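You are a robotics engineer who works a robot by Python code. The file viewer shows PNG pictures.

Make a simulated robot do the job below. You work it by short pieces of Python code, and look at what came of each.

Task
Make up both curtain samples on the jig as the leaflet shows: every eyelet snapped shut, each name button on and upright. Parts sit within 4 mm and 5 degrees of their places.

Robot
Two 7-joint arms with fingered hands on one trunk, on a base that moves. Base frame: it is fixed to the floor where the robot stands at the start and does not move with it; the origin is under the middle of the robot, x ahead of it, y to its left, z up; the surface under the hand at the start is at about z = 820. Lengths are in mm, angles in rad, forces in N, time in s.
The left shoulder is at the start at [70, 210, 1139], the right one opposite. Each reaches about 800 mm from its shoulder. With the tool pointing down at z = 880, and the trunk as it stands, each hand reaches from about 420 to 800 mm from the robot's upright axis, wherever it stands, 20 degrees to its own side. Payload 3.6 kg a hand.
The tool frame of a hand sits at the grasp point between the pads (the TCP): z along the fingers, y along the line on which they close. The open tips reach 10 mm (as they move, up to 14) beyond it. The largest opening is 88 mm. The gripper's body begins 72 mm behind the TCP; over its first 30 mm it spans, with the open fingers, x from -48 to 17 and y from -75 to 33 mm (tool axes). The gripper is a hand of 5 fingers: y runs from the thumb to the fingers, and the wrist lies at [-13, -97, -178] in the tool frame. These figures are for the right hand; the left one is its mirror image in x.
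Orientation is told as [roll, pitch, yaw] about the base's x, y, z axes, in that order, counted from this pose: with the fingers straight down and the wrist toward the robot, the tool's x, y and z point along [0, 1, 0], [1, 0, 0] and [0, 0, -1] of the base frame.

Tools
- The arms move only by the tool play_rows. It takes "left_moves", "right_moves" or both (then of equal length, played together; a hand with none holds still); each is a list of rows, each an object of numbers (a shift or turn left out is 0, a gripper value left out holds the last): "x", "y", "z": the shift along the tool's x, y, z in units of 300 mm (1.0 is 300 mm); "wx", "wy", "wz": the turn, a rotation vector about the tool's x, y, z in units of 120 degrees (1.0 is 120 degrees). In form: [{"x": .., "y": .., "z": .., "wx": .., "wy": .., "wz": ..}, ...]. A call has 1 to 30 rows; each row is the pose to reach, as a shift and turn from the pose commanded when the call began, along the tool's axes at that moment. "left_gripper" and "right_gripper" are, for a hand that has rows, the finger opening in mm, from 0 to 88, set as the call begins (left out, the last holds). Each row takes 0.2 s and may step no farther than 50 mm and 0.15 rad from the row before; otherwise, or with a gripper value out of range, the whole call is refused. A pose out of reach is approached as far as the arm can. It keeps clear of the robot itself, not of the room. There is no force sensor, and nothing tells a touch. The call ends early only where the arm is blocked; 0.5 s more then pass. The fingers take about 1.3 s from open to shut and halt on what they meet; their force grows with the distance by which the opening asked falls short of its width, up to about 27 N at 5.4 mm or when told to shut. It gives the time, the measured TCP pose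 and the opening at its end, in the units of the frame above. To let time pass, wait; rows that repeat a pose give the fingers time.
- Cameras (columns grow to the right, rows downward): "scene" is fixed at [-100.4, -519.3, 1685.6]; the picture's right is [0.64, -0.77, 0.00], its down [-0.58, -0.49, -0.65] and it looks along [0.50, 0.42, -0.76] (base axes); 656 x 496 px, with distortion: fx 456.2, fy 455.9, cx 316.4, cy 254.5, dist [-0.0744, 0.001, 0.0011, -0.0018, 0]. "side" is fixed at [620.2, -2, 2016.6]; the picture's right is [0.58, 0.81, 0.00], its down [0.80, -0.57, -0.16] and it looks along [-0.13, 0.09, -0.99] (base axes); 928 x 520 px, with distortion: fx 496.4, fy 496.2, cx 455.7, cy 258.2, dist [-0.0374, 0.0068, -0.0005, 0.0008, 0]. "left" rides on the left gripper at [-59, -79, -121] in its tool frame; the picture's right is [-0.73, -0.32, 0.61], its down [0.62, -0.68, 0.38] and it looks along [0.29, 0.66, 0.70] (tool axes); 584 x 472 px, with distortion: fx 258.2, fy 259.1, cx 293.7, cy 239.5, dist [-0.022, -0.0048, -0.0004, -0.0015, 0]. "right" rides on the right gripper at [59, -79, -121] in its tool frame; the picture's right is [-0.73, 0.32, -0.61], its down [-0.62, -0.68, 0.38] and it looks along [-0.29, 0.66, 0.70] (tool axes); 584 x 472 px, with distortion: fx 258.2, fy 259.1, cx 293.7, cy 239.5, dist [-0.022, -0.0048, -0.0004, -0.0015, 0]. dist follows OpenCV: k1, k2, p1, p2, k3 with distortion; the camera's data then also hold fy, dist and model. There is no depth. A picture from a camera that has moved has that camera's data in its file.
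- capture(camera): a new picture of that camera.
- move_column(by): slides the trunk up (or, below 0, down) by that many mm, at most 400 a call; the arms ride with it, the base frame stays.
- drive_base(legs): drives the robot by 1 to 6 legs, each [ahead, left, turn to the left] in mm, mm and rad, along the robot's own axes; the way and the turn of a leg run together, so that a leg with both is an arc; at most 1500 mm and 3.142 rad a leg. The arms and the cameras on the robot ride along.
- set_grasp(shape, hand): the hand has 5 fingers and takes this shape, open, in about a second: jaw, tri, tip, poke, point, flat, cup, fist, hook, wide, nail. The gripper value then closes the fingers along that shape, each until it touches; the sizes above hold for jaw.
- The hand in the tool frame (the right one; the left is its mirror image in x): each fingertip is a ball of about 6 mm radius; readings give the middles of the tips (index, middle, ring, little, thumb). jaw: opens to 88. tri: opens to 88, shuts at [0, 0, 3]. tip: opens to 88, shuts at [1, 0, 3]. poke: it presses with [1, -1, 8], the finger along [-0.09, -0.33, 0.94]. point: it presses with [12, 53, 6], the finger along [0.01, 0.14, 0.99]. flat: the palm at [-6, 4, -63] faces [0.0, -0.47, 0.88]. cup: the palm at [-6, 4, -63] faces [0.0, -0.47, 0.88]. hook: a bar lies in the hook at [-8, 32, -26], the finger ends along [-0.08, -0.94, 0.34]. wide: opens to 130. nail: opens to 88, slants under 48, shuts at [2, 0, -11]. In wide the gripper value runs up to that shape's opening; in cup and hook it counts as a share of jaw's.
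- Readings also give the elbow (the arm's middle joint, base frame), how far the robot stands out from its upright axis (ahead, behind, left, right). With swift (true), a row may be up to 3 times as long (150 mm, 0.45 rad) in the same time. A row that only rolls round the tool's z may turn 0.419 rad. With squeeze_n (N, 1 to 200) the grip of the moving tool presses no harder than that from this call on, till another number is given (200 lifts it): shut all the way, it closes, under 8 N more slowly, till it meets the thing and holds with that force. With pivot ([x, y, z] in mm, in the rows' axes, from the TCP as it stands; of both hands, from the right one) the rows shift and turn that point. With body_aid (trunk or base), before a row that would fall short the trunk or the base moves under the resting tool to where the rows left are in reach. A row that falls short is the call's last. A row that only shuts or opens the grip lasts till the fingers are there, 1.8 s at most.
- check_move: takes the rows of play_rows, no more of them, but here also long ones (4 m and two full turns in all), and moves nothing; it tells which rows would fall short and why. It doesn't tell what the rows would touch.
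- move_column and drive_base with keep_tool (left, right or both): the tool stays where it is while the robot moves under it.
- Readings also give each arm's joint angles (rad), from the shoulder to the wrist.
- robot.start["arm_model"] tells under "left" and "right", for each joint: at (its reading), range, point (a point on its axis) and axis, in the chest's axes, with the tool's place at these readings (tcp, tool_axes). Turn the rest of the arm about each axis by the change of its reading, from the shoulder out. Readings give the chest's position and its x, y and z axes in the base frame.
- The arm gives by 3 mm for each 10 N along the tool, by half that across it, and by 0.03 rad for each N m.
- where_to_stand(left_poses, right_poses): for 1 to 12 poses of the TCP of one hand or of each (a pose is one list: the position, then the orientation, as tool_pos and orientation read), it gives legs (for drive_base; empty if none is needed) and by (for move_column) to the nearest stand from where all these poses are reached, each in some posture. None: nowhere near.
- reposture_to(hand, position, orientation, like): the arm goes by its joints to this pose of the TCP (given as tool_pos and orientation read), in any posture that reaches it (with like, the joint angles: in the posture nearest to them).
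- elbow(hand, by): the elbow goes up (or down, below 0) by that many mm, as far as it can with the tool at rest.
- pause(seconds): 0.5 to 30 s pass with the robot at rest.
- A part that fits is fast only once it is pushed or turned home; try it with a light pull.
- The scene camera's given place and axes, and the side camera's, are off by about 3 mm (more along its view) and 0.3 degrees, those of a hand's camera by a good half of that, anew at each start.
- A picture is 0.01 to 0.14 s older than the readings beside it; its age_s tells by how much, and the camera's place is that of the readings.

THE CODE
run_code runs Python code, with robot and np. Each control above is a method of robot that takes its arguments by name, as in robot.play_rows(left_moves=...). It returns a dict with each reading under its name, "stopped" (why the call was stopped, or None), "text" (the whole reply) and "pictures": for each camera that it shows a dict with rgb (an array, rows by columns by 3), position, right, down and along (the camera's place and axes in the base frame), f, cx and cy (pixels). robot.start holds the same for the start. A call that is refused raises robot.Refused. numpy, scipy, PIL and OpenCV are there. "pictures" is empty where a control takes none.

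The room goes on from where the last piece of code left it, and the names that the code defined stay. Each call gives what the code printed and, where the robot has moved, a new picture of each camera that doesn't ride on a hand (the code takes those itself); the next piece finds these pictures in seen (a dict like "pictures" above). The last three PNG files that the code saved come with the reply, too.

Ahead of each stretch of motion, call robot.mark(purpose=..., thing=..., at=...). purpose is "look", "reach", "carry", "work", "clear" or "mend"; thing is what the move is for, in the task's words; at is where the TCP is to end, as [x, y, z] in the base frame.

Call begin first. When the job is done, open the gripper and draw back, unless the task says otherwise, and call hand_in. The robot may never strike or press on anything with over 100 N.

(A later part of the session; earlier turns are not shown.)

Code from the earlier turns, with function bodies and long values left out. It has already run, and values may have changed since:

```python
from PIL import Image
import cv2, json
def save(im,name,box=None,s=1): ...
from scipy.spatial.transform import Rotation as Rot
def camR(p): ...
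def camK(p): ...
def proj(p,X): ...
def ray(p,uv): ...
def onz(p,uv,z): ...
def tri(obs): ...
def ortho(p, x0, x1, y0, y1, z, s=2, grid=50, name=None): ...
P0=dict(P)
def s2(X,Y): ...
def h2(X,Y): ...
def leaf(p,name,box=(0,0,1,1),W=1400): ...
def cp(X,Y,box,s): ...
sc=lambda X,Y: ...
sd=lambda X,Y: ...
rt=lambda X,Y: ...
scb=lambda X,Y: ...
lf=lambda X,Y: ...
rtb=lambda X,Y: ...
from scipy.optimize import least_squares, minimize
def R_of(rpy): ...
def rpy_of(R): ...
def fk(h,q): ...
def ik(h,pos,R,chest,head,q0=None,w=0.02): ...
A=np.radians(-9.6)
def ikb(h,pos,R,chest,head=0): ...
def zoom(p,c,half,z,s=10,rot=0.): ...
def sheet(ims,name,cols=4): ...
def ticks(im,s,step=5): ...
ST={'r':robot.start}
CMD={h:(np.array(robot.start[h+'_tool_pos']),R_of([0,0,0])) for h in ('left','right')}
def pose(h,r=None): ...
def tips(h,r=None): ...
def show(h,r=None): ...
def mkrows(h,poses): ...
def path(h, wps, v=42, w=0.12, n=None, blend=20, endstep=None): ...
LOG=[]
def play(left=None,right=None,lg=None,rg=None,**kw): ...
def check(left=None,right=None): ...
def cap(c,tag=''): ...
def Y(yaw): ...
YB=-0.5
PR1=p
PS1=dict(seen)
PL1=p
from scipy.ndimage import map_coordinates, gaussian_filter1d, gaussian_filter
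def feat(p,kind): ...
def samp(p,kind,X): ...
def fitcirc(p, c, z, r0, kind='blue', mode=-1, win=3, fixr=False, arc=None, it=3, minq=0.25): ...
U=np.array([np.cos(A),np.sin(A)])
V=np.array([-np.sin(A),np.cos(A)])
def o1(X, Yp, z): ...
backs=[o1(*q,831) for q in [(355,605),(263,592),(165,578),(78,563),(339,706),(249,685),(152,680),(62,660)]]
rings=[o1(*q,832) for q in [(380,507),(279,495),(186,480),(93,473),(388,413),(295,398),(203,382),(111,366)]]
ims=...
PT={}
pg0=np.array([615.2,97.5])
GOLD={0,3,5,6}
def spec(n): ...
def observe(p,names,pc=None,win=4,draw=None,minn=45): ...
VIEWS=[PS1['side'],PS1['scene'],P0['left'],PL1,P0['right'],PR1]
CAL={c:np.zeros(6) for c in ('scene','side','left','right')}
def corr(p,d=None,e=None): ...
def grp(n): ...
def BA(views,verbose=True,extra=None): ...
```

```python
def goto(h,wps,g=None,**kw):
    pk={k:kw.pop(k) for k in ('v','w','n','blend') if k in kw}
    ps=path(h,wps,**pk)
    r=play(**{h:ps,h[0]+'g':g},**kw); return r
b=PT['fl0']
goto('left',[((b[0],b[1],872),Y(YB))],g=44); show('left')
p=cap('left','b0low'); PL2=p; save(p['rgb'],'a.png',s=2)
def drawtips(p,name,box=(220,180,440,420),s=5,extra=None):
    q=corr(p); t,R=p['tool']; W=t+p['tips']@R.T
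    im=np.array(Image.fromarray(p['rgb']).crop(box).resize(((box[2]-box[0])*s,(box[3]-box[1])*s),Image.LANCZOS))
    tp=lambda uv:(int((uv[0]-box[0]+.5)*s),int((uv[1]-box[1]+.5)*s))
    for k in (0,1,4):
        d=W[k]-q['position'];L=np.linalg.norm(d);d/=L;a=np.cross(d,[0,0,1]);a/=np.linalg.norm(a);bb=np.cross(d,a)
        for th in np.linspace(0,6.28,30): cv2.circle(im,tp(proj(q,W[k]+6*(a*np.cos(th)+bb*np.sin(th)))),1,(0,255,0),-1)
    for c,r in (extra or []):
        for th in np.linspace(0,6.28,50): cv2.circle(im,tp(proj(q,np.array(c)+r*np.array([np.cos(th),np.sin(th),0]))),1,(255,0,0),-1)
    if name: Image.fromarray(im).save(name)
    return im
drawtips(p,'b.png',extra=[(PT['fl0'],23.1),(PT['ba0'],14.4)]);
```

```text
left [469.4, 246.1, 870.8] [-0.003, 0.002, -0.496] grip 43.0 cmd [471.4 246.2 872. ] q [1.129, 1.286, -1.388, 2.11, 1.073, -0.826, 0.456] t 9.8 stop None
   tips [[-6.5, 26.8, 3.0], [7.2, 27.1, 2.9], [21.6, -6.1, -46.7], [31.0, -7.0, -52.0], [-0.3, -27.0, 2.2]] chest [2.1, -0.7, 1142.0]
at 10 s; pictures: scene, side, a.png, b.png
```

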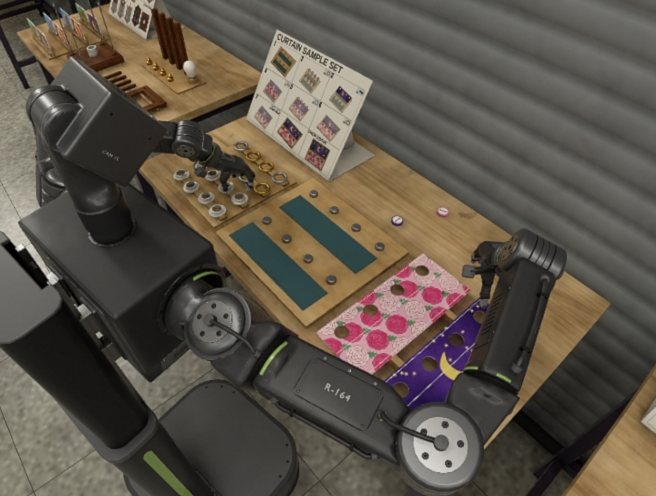

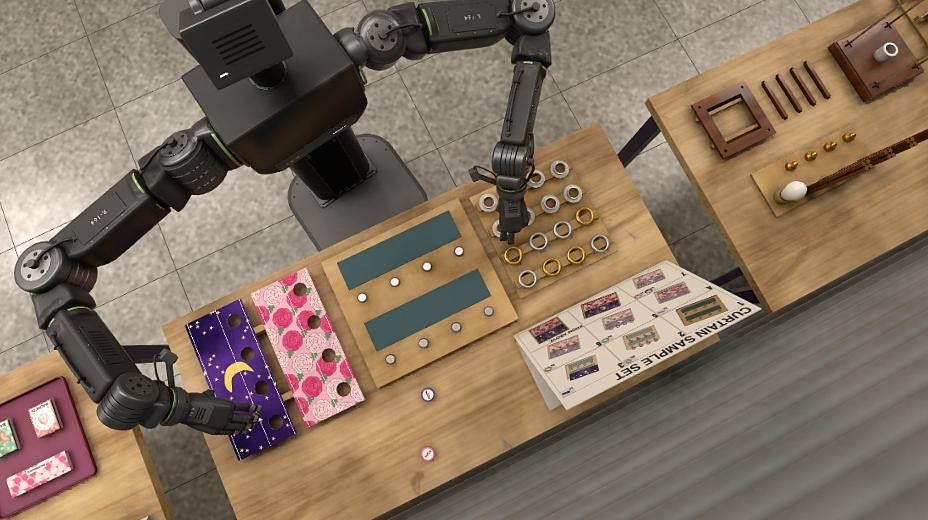

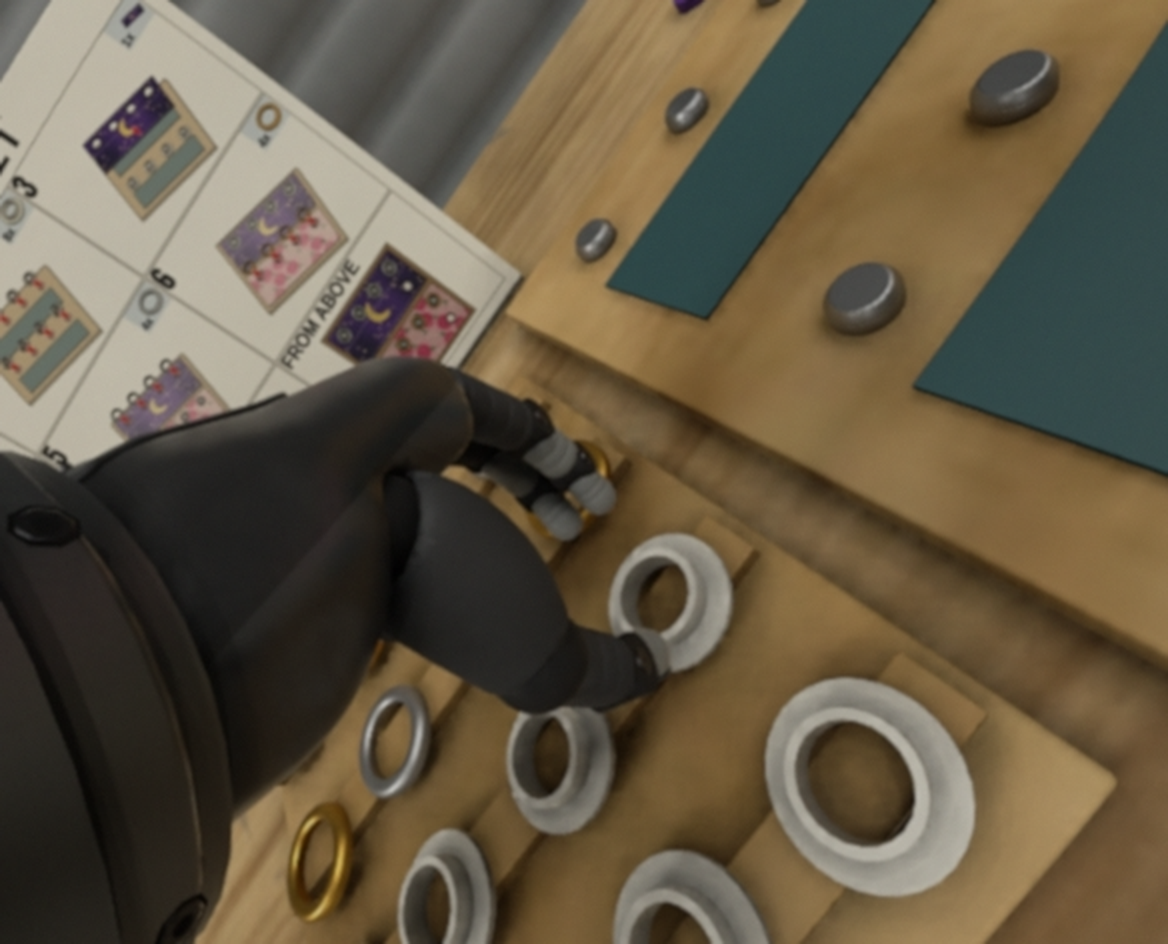

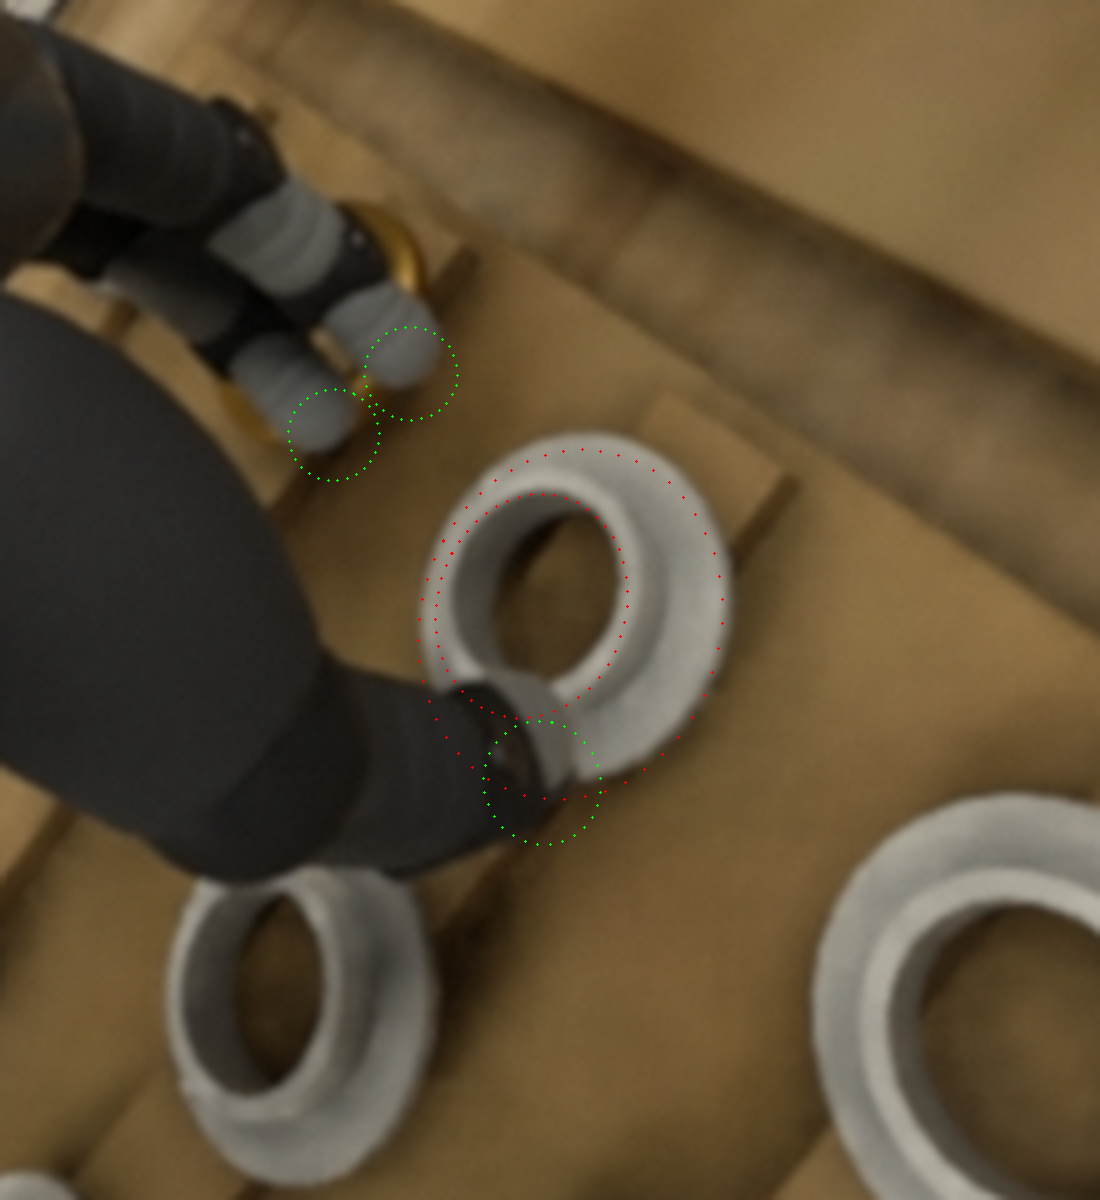

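```python
r=robot.capture(camera='left'); print(r.keys()); print(r['text'][:700])
p=cap('left','b0low2'); print(p['tool'][0],PL2['tool'][0],p['position'],PL2['position'],p['age_s'])
print(np.abs(p['rgb'].astype(float)-PL2['rgb']).mean())
for q in (P0['left'],PL1,PL2,p):
    t,R=q['tool']; print(R.T@(q['position']-t), camR(q)@R)
PL2=p
PL2['obs']=observe(PL2,list(PT),corr(PL2),win=3.5); VIEWS.append(PL2)
BA(VIEWS)
a=drawtips(PL2,None,box=(220,180,400,420),s=4,extra=[(PT['fl0'],23.1),(PT['ba0'],14.4)]);b=drawtips(PL1,None,box=(220,180,400,420),s=4)
sheet([a,b],'a.png')
PR1['tips']=np.array(ST['r']['right_fingertips']);drawtips(PR1,'b.png',box=(200,180,400,420));
```

```text
dict_keys(['stopped', 'text', 'taken', 'pictures'])
taken
[469.4 246.1 870.8] [469.4 246.1 870.8] [374.2 230.8 993. ] [374.2 230.8 993. ] 0.084
6.795700797151923
[ -58.68  -77.18 -121.45] [[-0.73 -0.32  0.61]
 [ 0.62 -0.68  0.38]
 [ 0.29  0.66  0.7 ]]
[ -57.37  -78.77 -121.75] [[-0.73 -0.33  0.61]
 [ 0.63 -0.68  0.38]
 [ 0.29  0.66  0.7 ]]
[ -59.13  -76.69 -121.87] [[-0.73 -0.32  0.61]
 [ 0.62 -0.68  0.38]
 [ 0.29  0.66  0.7 ]]
[ -59.13  -76.69 -121.87] [[-0.73 -0.32  0.61]
 [ 0.62 -0.68  0.38]
 [ 0.29  0.66  0.7 ]]
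   side None 42 rms 0.16 []
   scene None 40 rms 0.21 [('ri0', array([ 0.9, -0.5]))]
   left None 25 rms 0.14 []
   left b0hover 18 rms 0.15 []
   right None 7 rms 0.13 []
   right park 14 rms 0.24 [('pg6', array([-0.4,  1. ]))]
   left b0low2 11 rms 1.02 [('pg0', array([-1.9, -2.3])), ('pg4', array([0.3, 1.2])), ('pg1', array([-1.2, -3.2]))]
scene [-1.79 -0.45 -2.44 -2.49  2.87 -2.58] +- [1.77 1.95 1.83 1.68 1.46 1.2 ]
side [-0.23  0.67 -2.49 -1.02 -2.29 -1.13] +- [2.17 2.47 1.8  2.02 1.81 1.17]
left [-0.13  1.81  2.24 -0.08  2.55 -2.38] +- [1.04 0.98 1.31 1.51 1.55 1.29]
right [-0.35  0.05 -3.25  0.35 -4.55 -1.17] +- [1.09 0.99 1.34 1.52 1.83 1.42]
{'b': (830.4, 1.61), 'ba': (847.24, 1.59), 'fl': (839.05, 1.6), 'h': (851.46, 1.54), 'pg': (843.44, 1.53), 'ri': (839.11, 1.65)}
at 10 s; pictures: a.png, b.png
```

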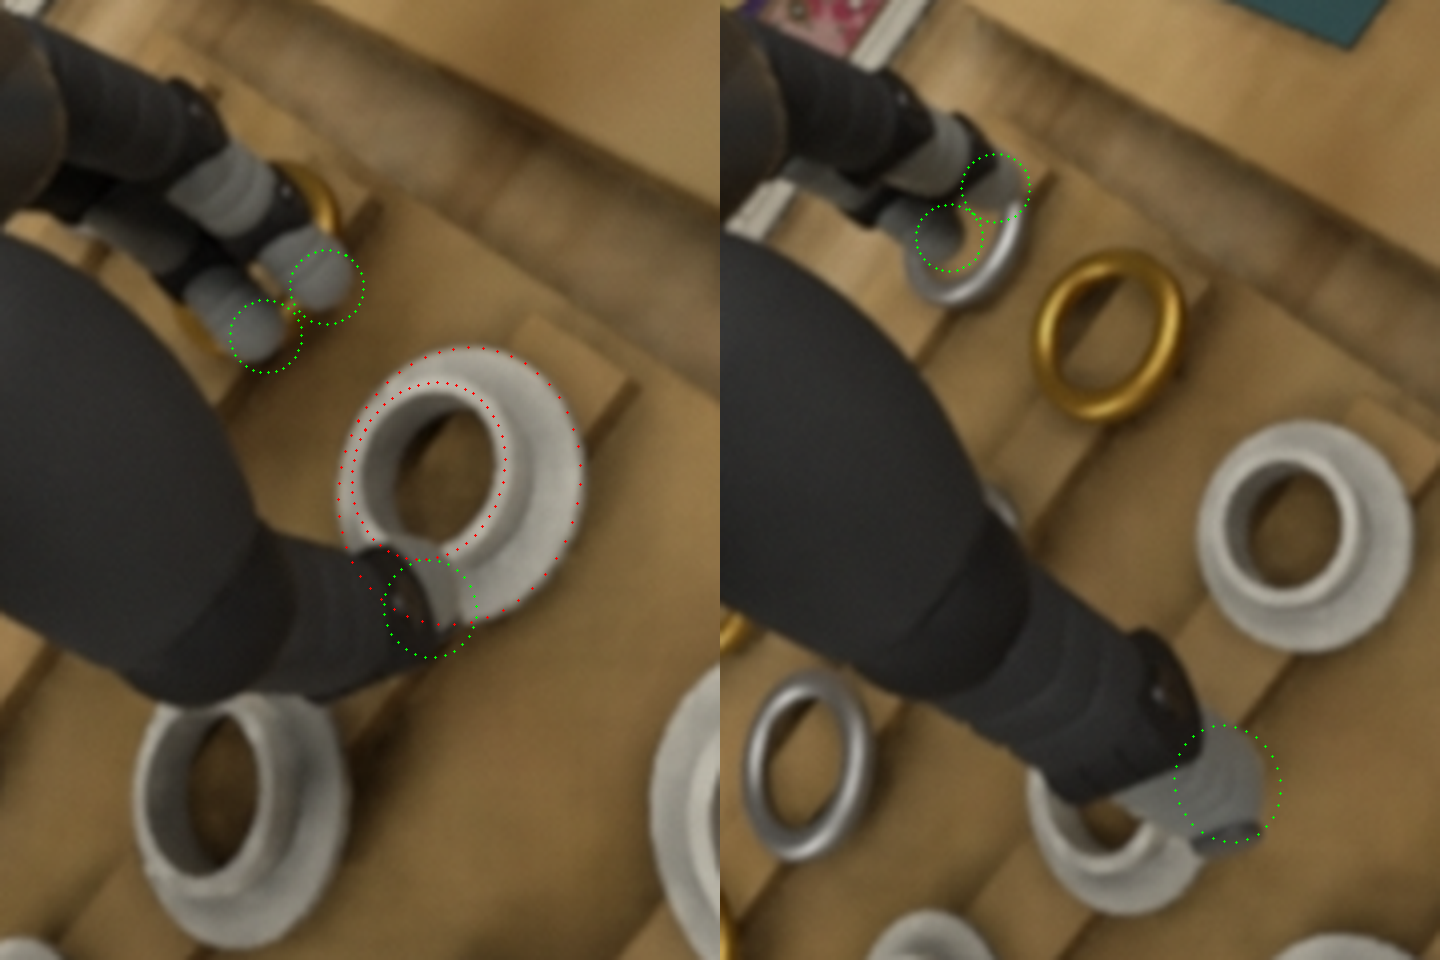

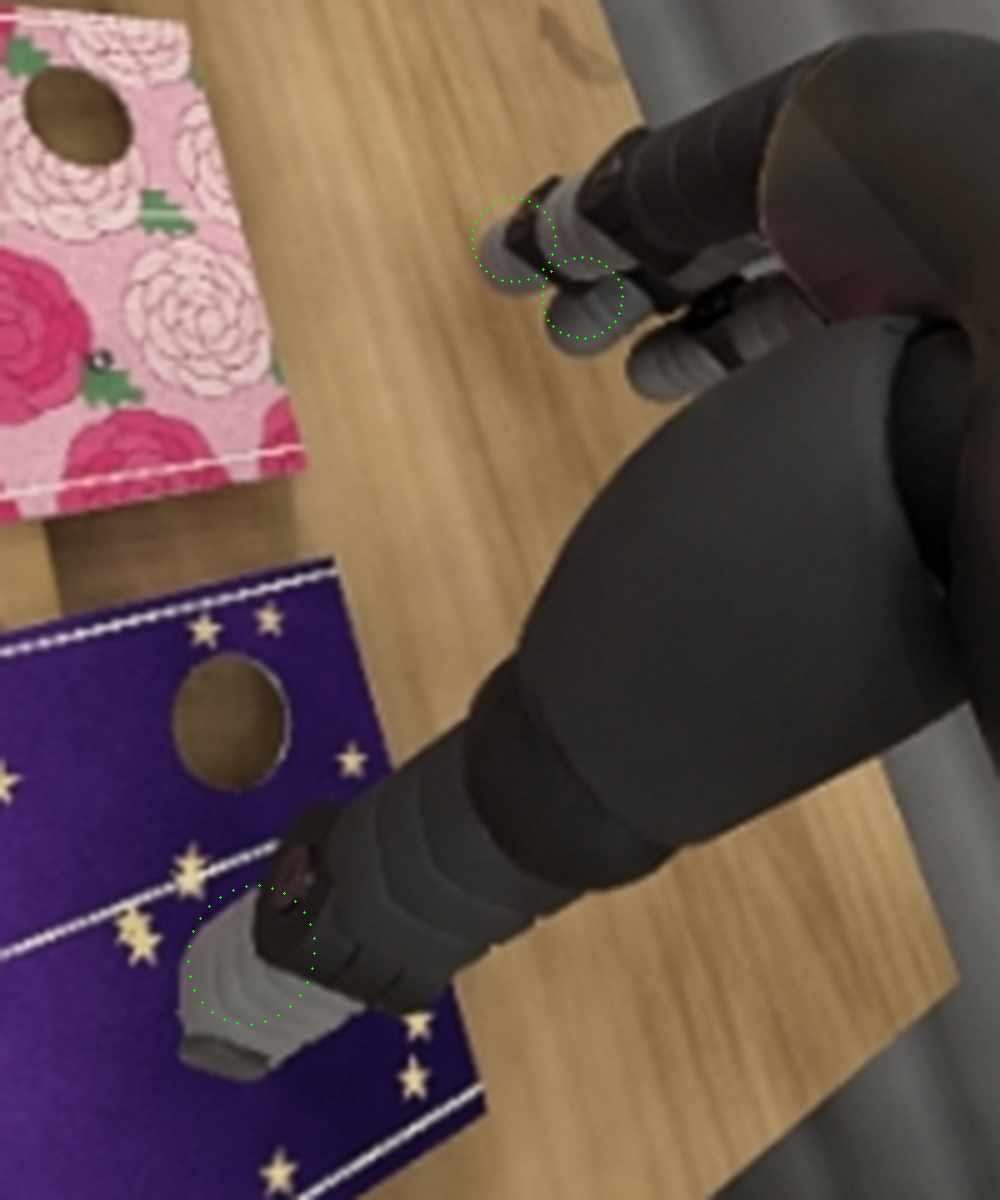

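```python
np.set_printoptions(precision=4)
p=cap('right','park2'); PR2=p
print(p['position'],PR1['position'],P0['right']['position'])
print(Rot.from_matrix(camR(p)@camR(PR1).T).as_rotvec())
def fkb(h,r):
    p,R,_=fk(h,np.array(r[h+'_joint angles'])); C=np.array(r['chest axes']).T
    return np.array(r['chest position'])+C@p, C@R
for q in (P0['left'],PL1,PL2,P0['right'],PR1,PR2):
    t,R=q['tool']; M=camR(q)@R
    ref=camR(P0[q['cam']])@P0[q['cam']]['tool'][1]
    print(q['cam'],R.T@(q['position']-t),Rot.from_matrix(ref.T@M).as_rotvec()*1e3)
for r in [robot.start]+LOG:
    for h in('left','right'):
        a,Ra=fkb(h,r);b,Rb=pose(h,r); print(h,b,a-b,Rot.from_matrix(Ra@Rb.T).as_rotvec()*1e3)
PR2['obs']=observe(PR2,list(PT),corr(PR2),win=3.5)
for n in PR2['obs']:
    if n in PR1['obs']: print(n,PR2['obs'][n]['uv']-PR1['obs'][n]['uv'])
np.set_printoptions(precision=2)
```

```text
[ 370.9 -417.8 1150.5] [ 372.1 -416.9 1149.7] [ 489.8   27.1 1227.3]
[-0.0009 -0.0028 -0.0016]
left [ -58.677   -77.1844 -121.4459] [0. 0. 0.]
left [ -57.3653  -78.7731 -121.7497] [-2.107   0.0197 -4.0282]
left [ -59.1289  -76.6906 -121.87  ] [-0.002  -0.3837 -2.9094]
right [  58.9368  -77.6612 -120.4405] [0. 0. 0.]
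right [  58.8067  -79.4767 -118.5036] [-2.739   4.7176  0.3652]
right [  58.5105  -79.8045 -120.1453] [ 2.0781  5.327  -0.2686]
left [ 415.1  387.7 1069.1] [-1.5307 -1.2018  1.0592] [ 0.3385 -2.6599  0.5157]
right [ 567.4  -32.  1106.9] [-2.8489 -0.3565 -0.0728] [ 1.9722 -1.3131 -0.5212]
left [ 415.8  387.4 1070. ] [-2.4173 -2.2998  1.1581] [-0.6672 -3.8218  1.081 ]
right [ 470.8 -420.1 1031.1] [-3.3901 -3.2578 -1.3736] [-0.8925 -4.4224 -1.6236]
left [469.4 246.1 870.8] [-1.0016 -1.5141  1.9686] [ 0.6301 -1.4661  0.2826]
right [ 469.5 -420.8 1030.1] [-2.8524 -1.9338  0.7837] [-0.8851 -4.2486  2.8607]
pg0 [0.3146 0.481 ]
pg1 [0.1876 0.1906]
hr1 [ 1.0386 -0.3108]
hm1 [ 1.1649 -1.1572]
pg2 [0.418  0.0002]
pg6 [0.7687 0.343 ]
hr2 [ 0.5953 -0.22  ]
hm2 [ 0.62   -0.9008]
pg3 [ 0.4686 -0.0147]
pg7 [0.8403 0.0446]
hr3 [ 0.352  -0.2204]
hm3 [ 0.2595 -0.6594]
bm [ 0.1894 -0.0169]
br [-0.0403 -0.1614]
at 10 s; pictures: none, as the robot has not moved
```

```python
Mx=np.diag([-1,1,1.])
Ms=[camR(q)@q['tool'][1] for q in (P0['left'],PL1,PL2)]+[Mx@camR(q)@q['tool'][1]@Mx for q in (P0['right'],PR1,PR2)]
ML=Rot.from_matrix(Ms).mean().as_matrix(); print(ML)
MN={'left':(np.array([-59,-78.6,-121.]),ML),'right':(np.array([59,-78.6,-121.]),Mx@ML@Mx)}
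def merge(p):
    if p.get('merged'): return p
    m,M=MN[p['cam']]; t,R=p['tool']; R2=camR(p).T@M
    Ra=Rot.from_matrix([R,R2]).mean().as_matrix(); t2=p['position']-Ra@m
    ta=(t+t2)/2; C=M@Ra.T
    p.update(raw=(t,R,p['position']),tool=(ta,Ra),position=ta+Ra@m,right=C[0],down=C[1],along=C[2],merged=True); p.pop('e',None); return p
for q in (P0['left'],PL1,PL2,P0['right'],PR1,PR2): merge(q)
_cap=cap
def cap(c,tag=''):
    p=_cap(c,tag)
    return merge(p) if c in('left','right') else p
import inspect
ESIG=np.array([.55,.55,.55,1.6,1.6,1.6])
def BA(views,verbose=True,extra=None):
    cnt={}
    for p in views:
        for n in p['obs']: cnt[n]=cnt.get(n,0)+1
    key=lambda n:('fl'+n[2:] if n[:2]=='ba' else n)
    names=sorted({key(n) for n in cnt}); gs=sorted({grp(n) for n in cnt}); cams=list(CAL)
    hv=[p for p in views if 'tool' in p]
    z0={g:np.mean([PT[n][2] for n in cnt if grp(n)==g]) for g in gs}
    S=np.array([1,1,1,1e-3,1e-3,1e-3]); o1_=24;o2_=o1_+6*len(hv);o3_=o2_+2*len(names)
    x0=np.r_[np.concatenate([CAL[c]/S for c in cams]),np.concatenate([p.get('e',np.zeros(6))/S for p in hv]),np.concatenate([PT[n][:2] for n in names]),[z0[g] for g in gs]]
    def pt(x,n): i=names.index(key(n)); return np.r_[x[o2_+2*i:o2_+2*i+2],x[o3_+gs.index(grp(n))]]
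    idx=[]
    for p in views:
        ns=list(p['obs'])
        I=np.array([[o2_+2*names.index(key(n)),o2_+2*names.index(key(n))+1,o3_+gs.index(grp(n))] for n in ns],int).reshape(-1,3)
        sg=np.array([{'ri':0.5,'pg':0.35,'ba':0.3}.get(n[:2],0.25) for n in ns])
        idx.append((I,np.array([p['obs'][n]['uv'] for n in ns]).reshape(-1,2),sg,[j for j,q in enumerate(hv) if q is p],{k:p[k] for k in p if k in('position','right','down','along','f','fy','cx','cy','dist','cam','tool')}))
    cache={}
    def f(x,det=False):
        res=[]
        for vi,(p,(I,uv,sg,j,lite)) in enumerate(zip(views,idx)):
            if len(I)==0: continue
            ci=cams.index(p['cam']); e=x[o1_+6*j[0]:o1_+6*j[0]+6]*S if j else None
            kk=(x[6*ci:6*ci+6].tobytes(),None if e is None else e.tobytes(),x[I].tobytes())
            if not det and vi in cache and kk in cache[vi]: res.append(cache[vi][kk]); continue
            d=proj(corr(lite,x[6*ci:6*ci+6]*S,e),x[I])-uv
            if det and verbose>1: print('  ',p['cam'],p.get('tag'),len(I),'rms %.2f'%np.sqrt((d**2).mean()),None if e is None else e/S,[(n,np.round(v,1)) for n,v in zip(p['obs'],d) if np.abs(v).max()>0.9])
            d=d/sg[:,None]; m=np.linalg.norm(d,axis=1,keepdims=True)+1e-9
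            d=(d*np.sqrt(np.log1p((m/2)**2))*2/m).ravel()
            cache.setdefault(vi,{})[kk]=d; res.append(d)
        for ci,c in enumerate(cams):
            s=np.array([3,3,5,5.2,5.2,5.2])*(1 if c in('scene','side') else 0.6); res.append(x[6*ci:6*ci+6]/s)
        res.append((x[o1_:o2_].reshape(-1,6)/ESIG).ravel())
        if extra: res.append(extra(lambda n:pt(x,n),{c:x[6*ci:6*ci+6]*S for ci,c in enumerate(cams)}))
        return np.concatenate(res)
    so=least_squares(f,x0,x_scale=1.0,max_nfev=20,ftol=1e-5); x=so.x
    for ci,c in enumerate(cams): CAL[c]=x[6*ci:6*ci+6]*S
    for j,p in enumerate(hv): p['e']=x[o1_+6*j:o1_+6*j+6]*S
    for n in PT:
        if key(n) in names and grp(n) in gs: PT[n]=pt(x,n)
    sd=np.sqrt(np.diag(np.linalg.pinv(so.jac.T@so.jac)))
    if verbose:
        f(x,True)
        for ci,c in enumerate(cams): print(c,x[6*ci:6*ci+6],'+-',sd[6*ci:6*ci+6])
        print({g:(round(float(x[o3_+i]),2),round(float(sd[o3_+i]),2)) for i,g in enumerate(gs)})
    return so
def tool_of(p):
    t,R=p['tool']; e=p.get('e',np.zeros(6)); return t+e[:3],Rot.from_rotvec(e[3:]).as_matrix()@R
def drawtips(p,name,box=(220,180,440,420),s=5,extra=None):
    q=corr(p); t,R=tool_of(p); W=t+p['tips']@R.T
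    im=np.array(Image.fromarray(p['rgb']).crop(box).resize(((box[2]-box[0])*s,(box[3]-box[1])*s),Image.LANCZOS))
    tp=lambda uv:(int((uv[0]-box[0]+.5)*s),int((uv[1]-box[1]+.5)*s))
    for k in (0,1,4):
        d=W[k]-q['position'];L=np.linalg.norm(d);d/=L;a=np.cross(d,[0,0,1]);a/=np.linalg.norm(a);bb=np.cross(d,a)
        for th in np.linspace(0,6.28,30): cv2.circle(im,tp(proj(q,W[k]+6*(a*np.cos(th)+bb*np.sin(th)))),1,(0,255,0),-1)
    for c,r in (extra or []):
        for th in np.linspace(0,6.28,50): cv2.circle(im,tp(proj(q,np.array(c)+r*np.array([np.cos(th),np.sin(th),0]))),1,(255,0,0),-1)
    if name: Image.fromarray(im).save(name)
    return im
VIEWS.append(PR2)
BA(VIEWS,0)
for p in VIEWS: p['obs']=observe(p,list(PT),corr(p),win=2.5)
BA(VIEWS,2)
print(PT['fl0'],PT['pg0'],PT['pg4'],tool_of(PL2)[0],tool_of(PL1)[0])
a=drawtips(PL2,None,box=(220,180,400,420),s=3,extra=[(PT['fl0'],23.1),(PT['ba0'],14.4)]);b=drawtips(PL1,None,box=(220,180,400,420),s=3);c=drawtips(PR2,None,box=(190,180,370,420),s=3)
sheet([a,b,c],'a.png')
```

```text
[[-0.73 -0.32  0.61]
 [ 0.62 -0.68  0.38]
 [ 0.29  0.66  0.7 ]]
   side None 42 rms 0.16 None []
   scene None 41 rms 0.21 None []
   left None 25 rms 0.18 [-0.39 -0.19  0.15 -1.7  -0.68  0.56] []
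   left b0hover 17 rms 0.16 [ 0.29 -0.51 -0.02  0.62 -0.58  0.25] []
   right None 7 rms 0.09 [-0.15  0.18  0.01  0.46  0.21 -0.27] []
   right park 14 rms 0.15 [-0.04 -0.18 -0.16 -0.49 -0.76 -0.55] []
   left b0low2 11 rms 0.23 [ 0.17  0.54 -0.17  2.17 -0.2  -0.85] []
   right park2 15 rms 0.15 [ 0.13  0.15  0.16 -0.1  -0.89  0.36] []
scene [-1.61 -0.88 -0.87 -2.62  3.32 -1.56] +- [1.81 1.94 2.03 1.66 1.49 1.34]
side [-0.52  0.62 -0.76 -1.39 -1.99 -0.12] +- [2.17 2.47 1.95 2.05 1.83 1.32]
left [-0.08  0.48  1.5   1.37  2.98 -2.87] +- [1.12 1.11 1.44 1.56 1.66 1.51]
right [-0.99 -0.05 -2.95  0.03 -4.58  0.19] +- [1.12 1.06 1.42 1.51 1.7  1.5 ]
{'b': (831.61, 1.64), 'ba': (848.34, 1.63), 'fl': (840.2, 1.63), 'h': (852.67, 1.58), 'pg': (845.0, 1.57), 'ri': (840.43, 1.69)}
[469.73 244.8  840.2 ] [612.52  99.61 845.  ] [455.72 126.16 845.  ] [470.39 246.07 871.06] [469.06 246.48 924.9 ]
at 10 s; pictures: a.png
```

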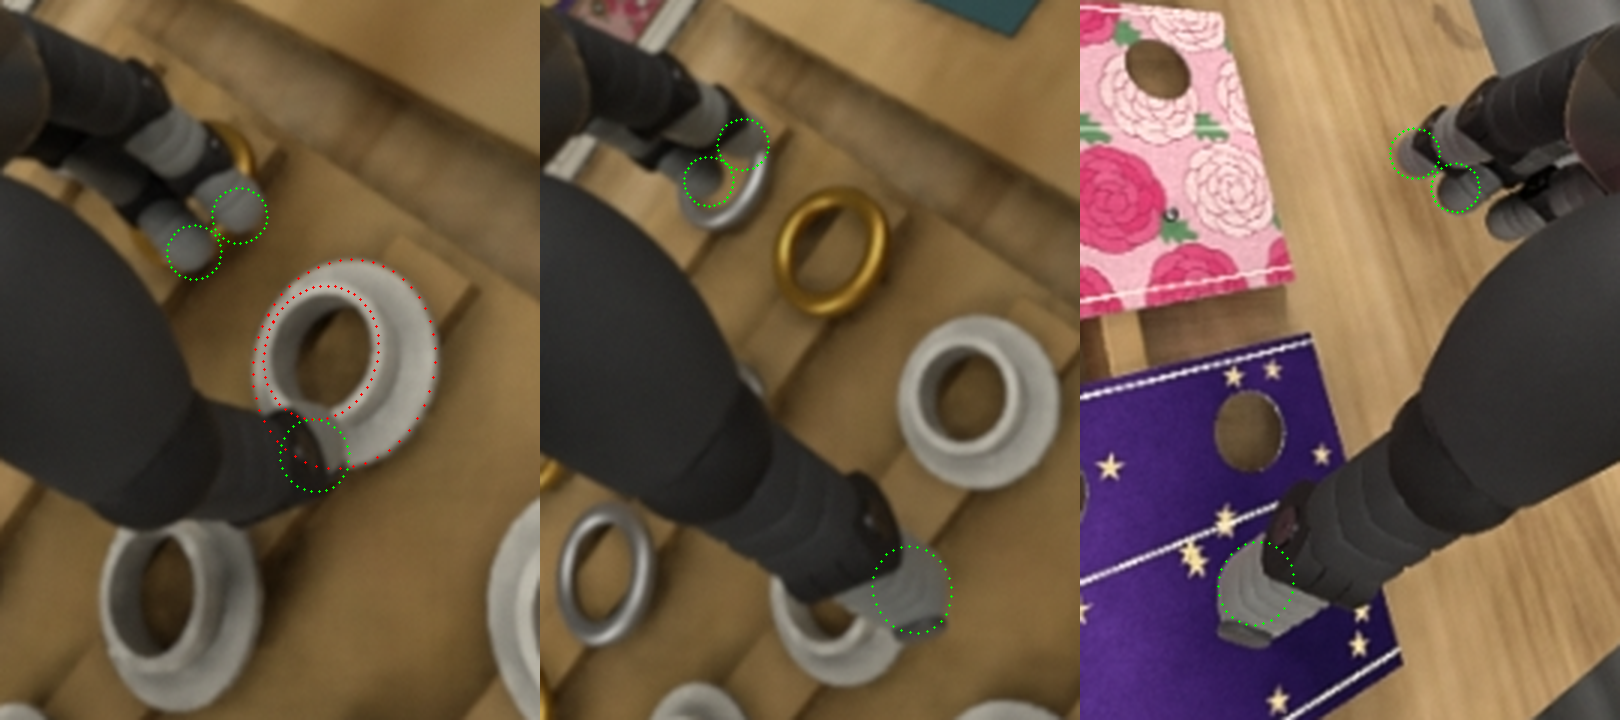

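```python
import matplotlib
matplotlib.use('Agg')
import matplotlib.pyplot as plt
fig,ax=plt.subplots(3,2,figsize=(15,11))
for k,(p,n) in enumerate([(PL2,'fl0'),(PL2,'fl1'),(PL2,'fl4')]):
    q=corr(p); c=PT[n]; d=c[:2]-q['position'][:2]; L=np.linalg.norm(d); d/=L; H=q['position'][2]-c[2]
    t=np.arange(-32,32,0.1)
    for j,dd in enumerate([d,np.array([-d[1],d[0]])]):
        X=np.c_[c[:2]+t[:,None]*dd,np.full(len(t),c[2])]
        ax[k,j].plot(t,samp(q,'blue',X)[0]); ax[k,j].set_title('%s L=%.0f H=%.0f'%(n,L,H)); ax[k,j].set_xticks(range(-32,33,2)); ax[k,j].grid()
plt.tight_layout();plt.savefig('a.png')
sheet([ticks(zoom(corr(PL2),PT[n],30,PT[n][2],s=12),12) for n in ('fl0','fl1')],'b.png')
```

```text
Traceback (most recent call last):
  File "code21", line 2, in <module>
    import matplotlib
ModuleNotFoundError: No module named 'matplotlib'
at 10 s; pictures: none, as the robot has not moved
```

```python
def plot(t,ys,w=760,h=300,title='',step=2):
    im=np.full((h,w,3),255,np.uint8); ys=np.atleast_2d(ys); lo,hi=ys.min(),ys.max()
    X=lambda a:((np.asarray(a)-t[0])/(t[-1]-t[0])*(w-1)).astype(int)
    for g in np.arange(np.ceil(t[0]/step)*step,t[-1],step):
        cv2.line(im,(int(X(g)),0),(int(X(g)),h),(220,220,220),1)
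        if round(g/step)%2==0: cv2.putText(im,'%g'%g,(int(X(g))-8,h-3),0,0.35,(0,0,0),1)
    for y,c in zip(ys,[(0,0,255),(255,0,0),(0,150,0)]): cv2.polylines(im,[np.c_[X(t),((hi-y)/(hi-lo)*(h-40)+20).astype(int)].astype(np.int32)],False,c,1,cv2.LINE_AA)
    cv2.putText(im,title,(5,12),0,0.45,(0,0,0),1); return im
ims=[]
for k,(p,n) in enumerate([(PL2,'fl0'),(PL2,'fl1'),(PL2,'fl4')]):
    q=corr(p); c=PT[n]; d=c[:2]-q['position'][:2]; L=np.linalg.norm(d); d/=L; H=q['position'][2]-c[2]
    t=np.arange(-32,32,0.1)
    for j,dd in enumerate([d,np.array([-d[1],d[0]])]):
        X=np.c_[c[:2]+t[:,None]*dd,np.full(len(t),c[2])]
        ims.append(plot(t,samp(q,'blue',X)[0],title='%s L=%.0f H=%.0f'%(n,L,H)))
sheet(ims,'a.png',2)
sheet([ticks(zoom(corr(PL2),PT[n],30,PT[n][2],s=12),12) for n in ('fl0','fl1')],'b.png')
```

```text
at 10 s; pictures: a.png, b.png
```

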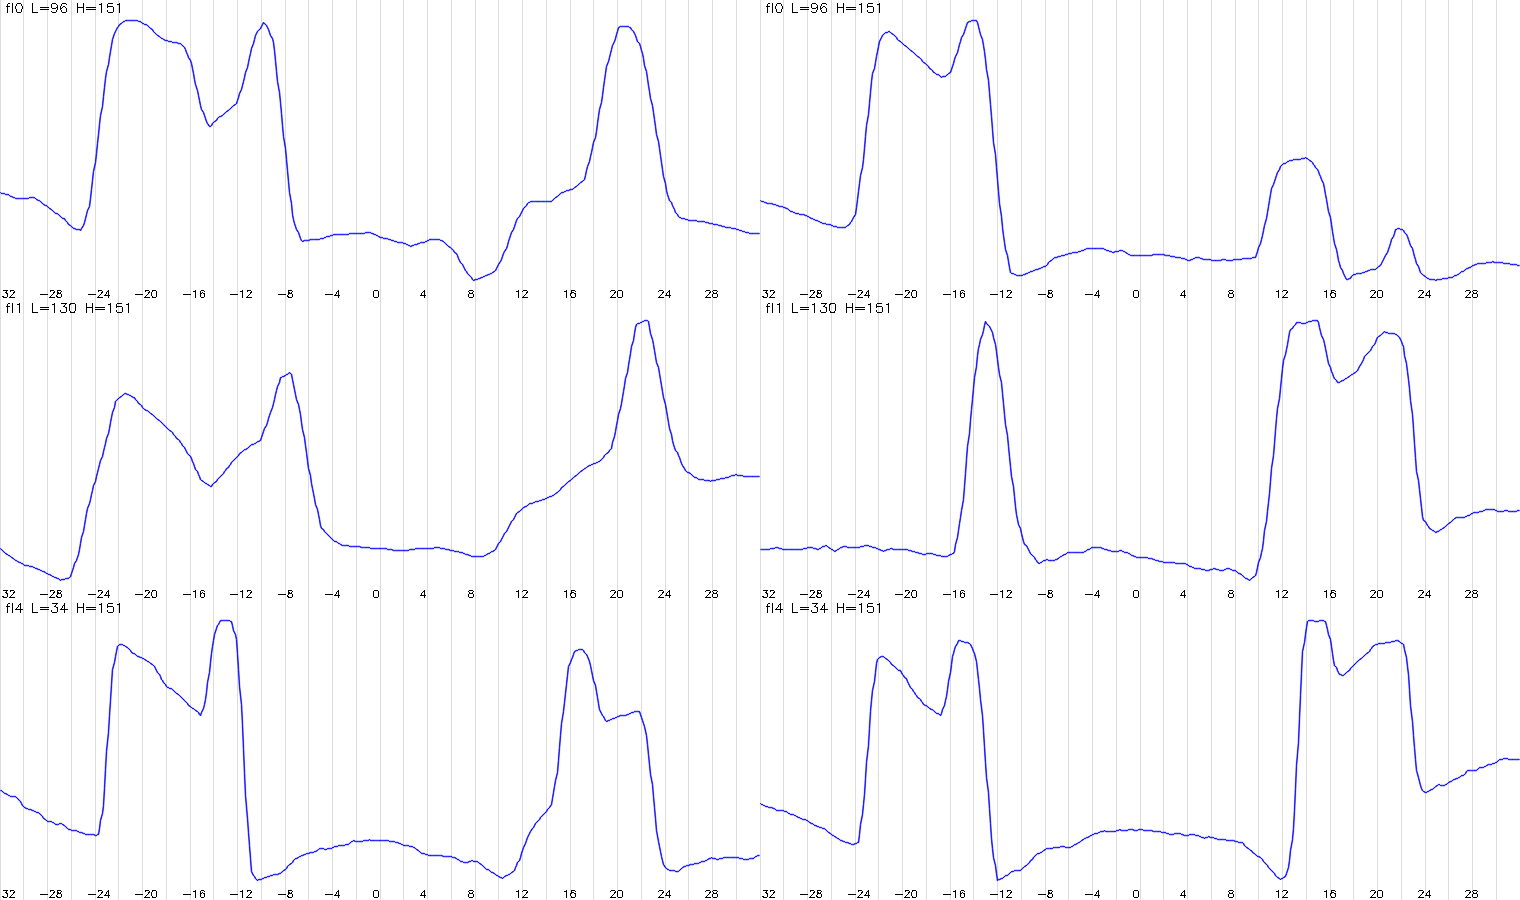

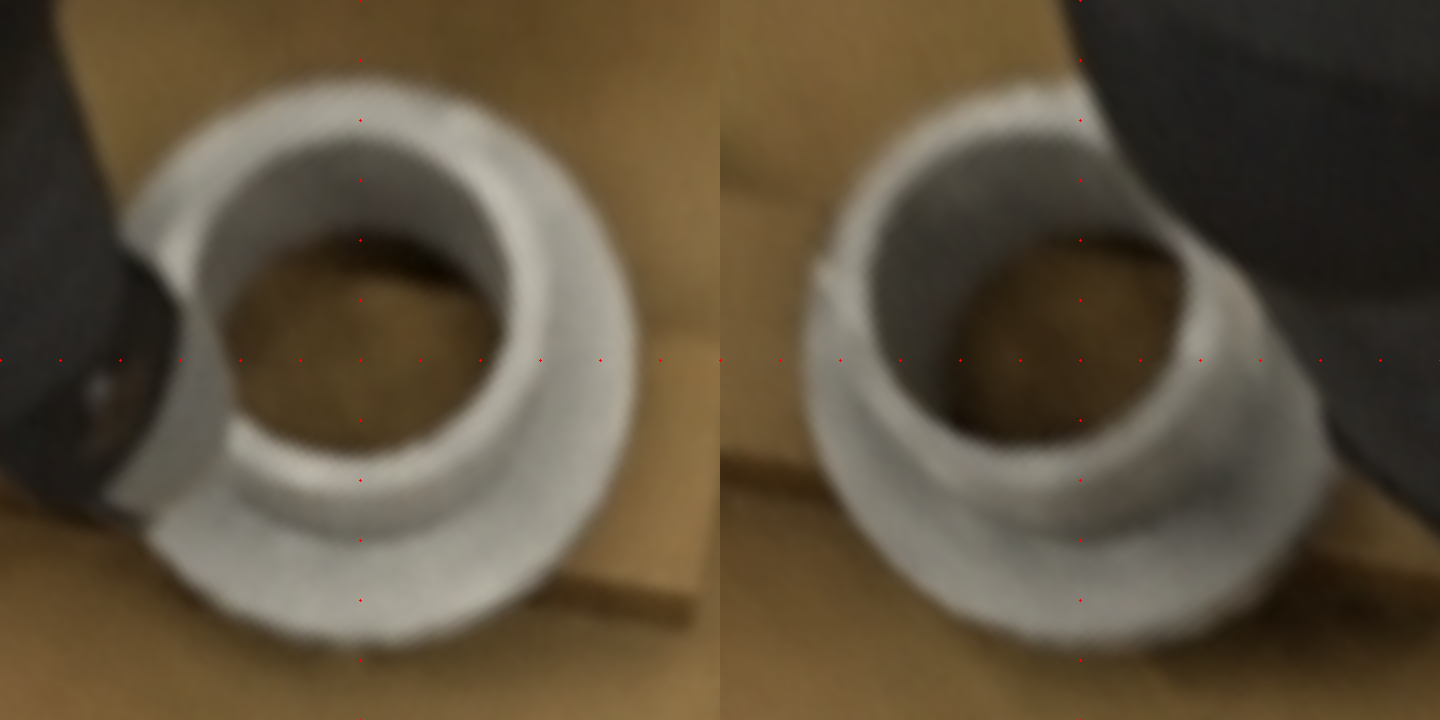

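```python
OFF={'left':tool_of(PL2)[0]-CMD['left'][0]}
print(OFF)
def locate(p,names,win=2.5,verbose=True):
    # fix one picture's pose on known points
    for it in range(2):
        p['obs']=observe(p,names,corr(p),win=win if it==0 else 2)
        ns=list(p['obs'])
        if not ns: print('no features'); return p
        X=np.array([PT[n] for n in ns]);uv=np.array([p['obs'][n]['uv'] for n in ns]); sg=np.array([{'ri':0.6,'pg':0.4,'ba':0.35}.get(n[:2],0.3) for n in ns])
        lite={k:p[k] for k in p if k in('position','right','down','along','f','fy','cx','cy','dist','cam','tool')}
        S=np.array([1,1,1,1e-3,1e-3,1e-3])
        def f(x):
            d=(proj(corr(lite,None,x*S),X)-uv)/sg[:,None]; m=np.linalg.norm(d,axis=1,keepdims=True)+1e-9
            return np.r_[(d*np.sqrt(np.log1p((m/2)**2))*2/m).ravel(),x/ESIG]
        so=least_squares(f,np.zeros(6)); p['e']=so.x*S
    d=proj(corr(p),X)-uv
    if verbose: print('loc',len(ns),ns,'rms %.2f'%np.sqrt((d**2).mean()),'e',so.x,'tool',tool_of(p)[0],'off',tool_of(p)[0]-CMD[p['cam']][0],'rpy',rpy_of(tool_of(p)[1])*1e3)
    return p
ON={n for n in PT}
Rb=Y(YB)
tgt=np.r_[PT['fl0'][:2],849.3]-Rb@np.array([0.2,0.57,0])
goto('left',[(tgt-OFF['left'],Rb)],g=38,v=12); show('left')
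p=cap('left','b0at'); locate(p,[n for n in ON if n[2:]!='0' or n[:2]=='pg']); PL3=p
print(tgt)
drawtips(p,'a.png',box=(240,200,400,380),s=6,extra=[(PT['fl0'],23.1),(PT['ba0'],14.)]);
```

```text
{'left': array([-0.98, -0.15, -0.94])}
left [469.0, 245.1, 852.1] [-0.003, 0.002, -0.496] grip 38.9 cmd [470.1 245.  850.2] q [1.086, 1.269, -1.405, 2.089, 1.018, -0.787, 0.475] t 10.7 stop None
   tips [[-6.4, 24.9, 2.9], [7.2, 25.2, 3.3], [20.7, -5.3, -46.1], [31.0, -7.0, -52.0], [-0.3, -25.7, 3.6]] chest [2.2, -0.6, 1142.0]
loc 5 ['fl4', 'ba4', 'ba1', 'pg4', 'ri2'] rms 0.50 e [ 0.73 -0.09 -0.01  0.8   0.26 -0.31] tool [470.4  245.15 851.2 ] off [0.28 0.1  0.96] rpy [  -3.23    4.02 -497.35]
[469.13 244.9  849.3 ]
at 11 s; pictures: scene, side, a.png
```

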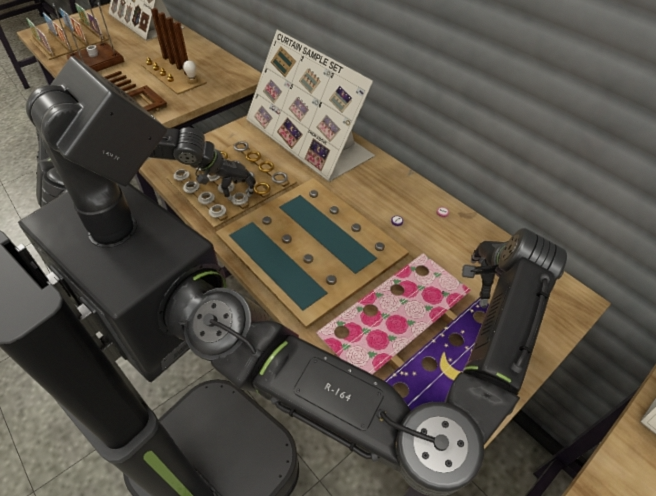

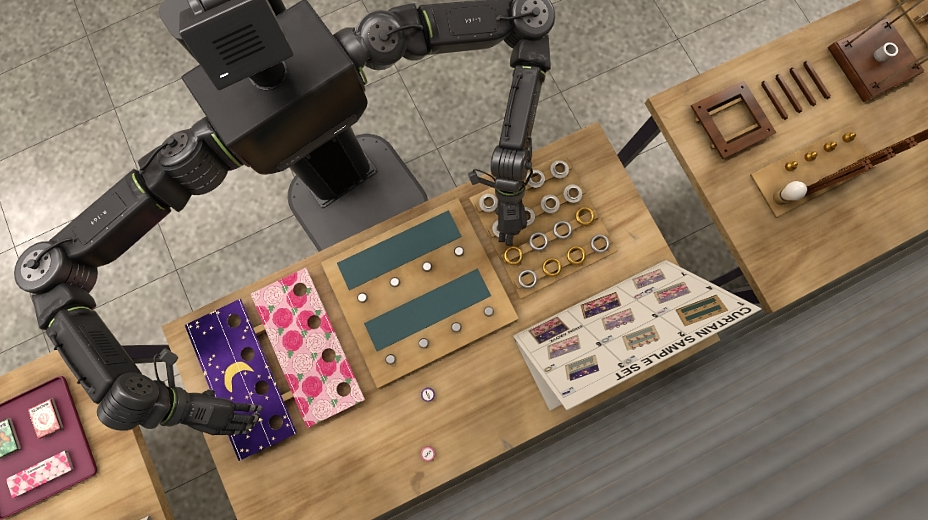

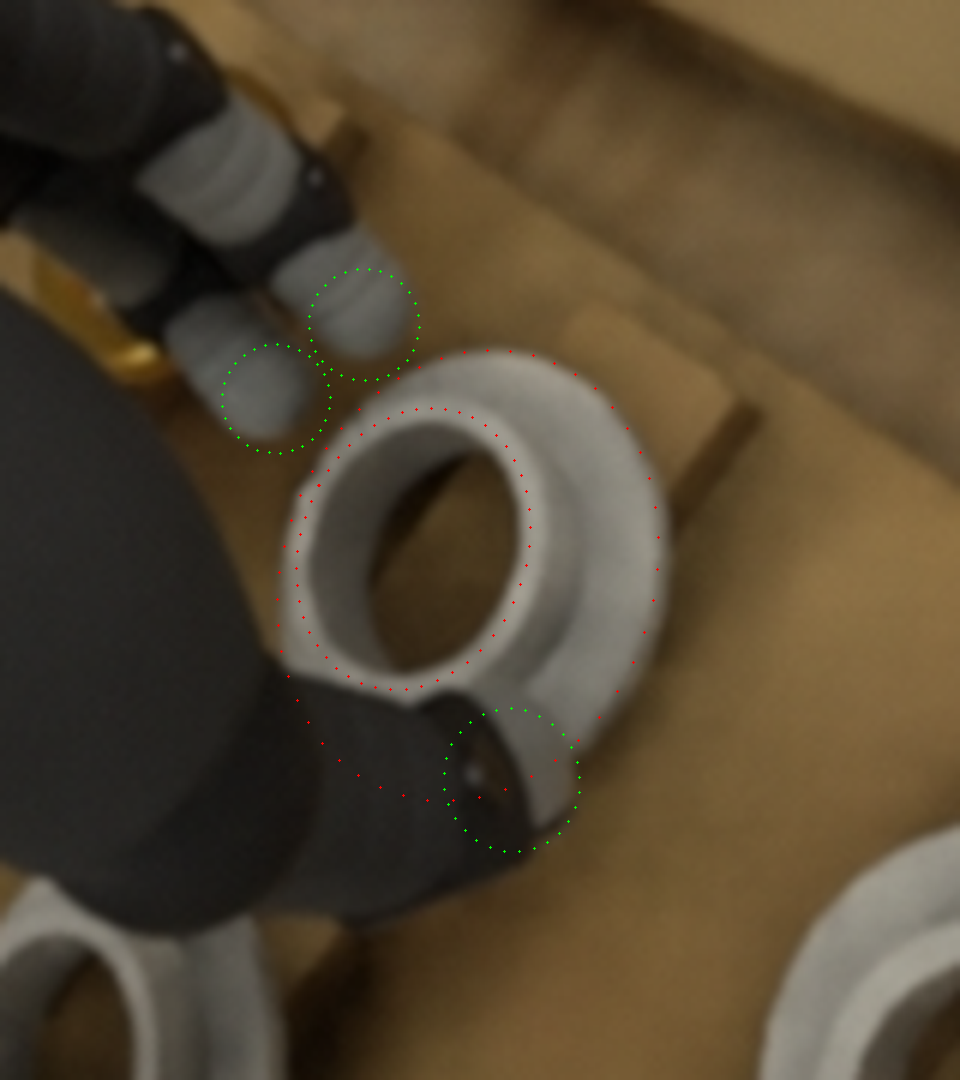

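```python
p=cap('left','b0at2'); PL3=p
p['obs']=observe(p,list(PT),corr(p),win=2.5,minn=36); print(list(p['obs']))
for n in('fl0','ba0'): p['obs'].pop(n,None)
VIEWS.append(p); BA(VIEWS,2)
q=corr(p)
for n in('fl0','ba0'):
    f=fitcirc(q,PT[n],PT[n][2],win=2.5,**spec(n)); print(n,PT[n],f['c'],f['r'],f['mad'],f['n'])
print([ (tool_of(v)[0]) for v in (PL1,PL2,PL3)])
```

```text
['fl0', 'ba0', 'fl1', 'ba1', 'ba2', 'fl4', 'ba4', 'ri2', 'ri3', 'ri7', 'pg0', 'pg4']
   side None 42 rms 0.22 None [('ri3', array([ 1.1, -0.8]))]
   scene None 41 rms 0.21 None []
   left None 25 rms 0.19 [-0.48 -0.21  0.16 -1.69 -0.63  0.51] []
   left b0hover 17 rms 0.17 [ 0.09 -0.49 -0.06  0.73 -0.54  0.27] []
   right None 7 rms 0.11 [-0.16  0.2   0.04  0.51  0.2  -0.27] []
   right park 14 rms 0.15 [-0.03 -0.18 -0.17 -0.5  -0.8  -0.56] []
   left b0low2 11 rms 0.16 [-0.03  0.58 -0.25  2.02 -0.01 -0.78] []
   right park2 15 rms 0.15 [ 0.14  0.15  0.15 -0.13 -0.93  0.35] []
   left b0at2 10 rms 0.58 [ 0.5  -0.07  0.12 -0.03 -0.34 -0.13] [('ri7', array([0. , 2.2]))]
scene [-1.75 -0.46 -0.9  -3.07  3.31 -1.6 ] +- [1.8  1.93 2.   1.65 1.48 1.31]
side [-0.46  0.63 -1.03 -1.5  -2.11 -0.34] +- [2.17 2.47 1.93 2.05 1.82 1.31]
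left [-0.34  0.59  1.55  1.02  3.17 -3.09] +- [1.1  1.09 1.41 1.52 1.54 1.44]
right [-1.14 -0.12 -3.08 -0.05 -4.77  0.11] +- [1.11 1.06 1.41 1.51 1.69 1.49]
{'b': (831.69, 1.63), 'ba': (848.25, 1.61), 'fl': (840.2, 1.62), 'h': (852.66, 1.57), 'pg': (844.98, 1.56), 'ri': (840.8, 1.66)}
fl0 [469.8  245.04 840.2 ] [469.42 245.34 840.2 ] 23.438728644345918 0.24640366361595945 52
ba0 [469.8  245.04 848.25] [469.68 244.97 848.25] 14.163359874777965 0.0915811255818273 72
[array([468.85, 246.5 , 924.86]), array([470.19, 246.11, 870.98]), array([470.17, 245.16, 851.32])]
at 11 s; pictures: none, as the robot has not moved
```

```python
c=CMD['left'][0]+np.array([-0.8,0,-1.7])
play(left=[(c,Rb),(c,Rb)],lg=0,squeeze_n=8); show('left')
p=cap('left','b0grip'); PL4=p; locate(p,[n for n in PT if n not in('fl0','ba0')])
q=corr(p)
for n in('fl0','ba0'):
    f=fitcirc(q,PT[n],PT[n][2],win=2.5,**spec(n)); print(n,PT[n],f['c'],f['r'],f['mad'],f['n'])
drawtips(p,'a.png',box=(240,200,400,380),s=6,extra=[(PT['fl0'],23.1),(PT['ba0'],14.)]);
```

```text
left [469.6, 245.0, 848.0] [-0.003, 0.002, -0.496] grip 22.4 cmd [469.3 245.  848.5] q [1.082, 1.269, -1.405, 2.089, 1.012, -0.784, 0.478] t 11.6 stop None
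   tips [[-7.0, 15.2, 4.4], [6.2, 16.4, 2.7], [20.7, -5.3, -46.1], [31.0, -7.0, -52.0], [-0.1, -20.3, 3.3]] chest [2.0, -0.8, 1142.0]
loc 7 ['fl1', 'ba1', 'fl4', 'ba4', 'ri2', 'pg4', 'pg1'] rms 0.39 e [-0.45 -0.24  0.69 -0.17 -0.68 -0.73] tool [469.51 244.92 849.38] off [ 0.19 -0.13  0.85] rpy [  -2.68    2.48 -497.26]
fl0 [469.8  245.04 840.2 ] [467.56 245.93 840.2 ] 23.290304406580965 0.19765818077533304 44
ba0 [469.8  245.04 848.25] [467.94 245.65 848.25] 14.130389615427 0.10317146381811071 55
at 12 s; pictures: scene, side, a.png
```

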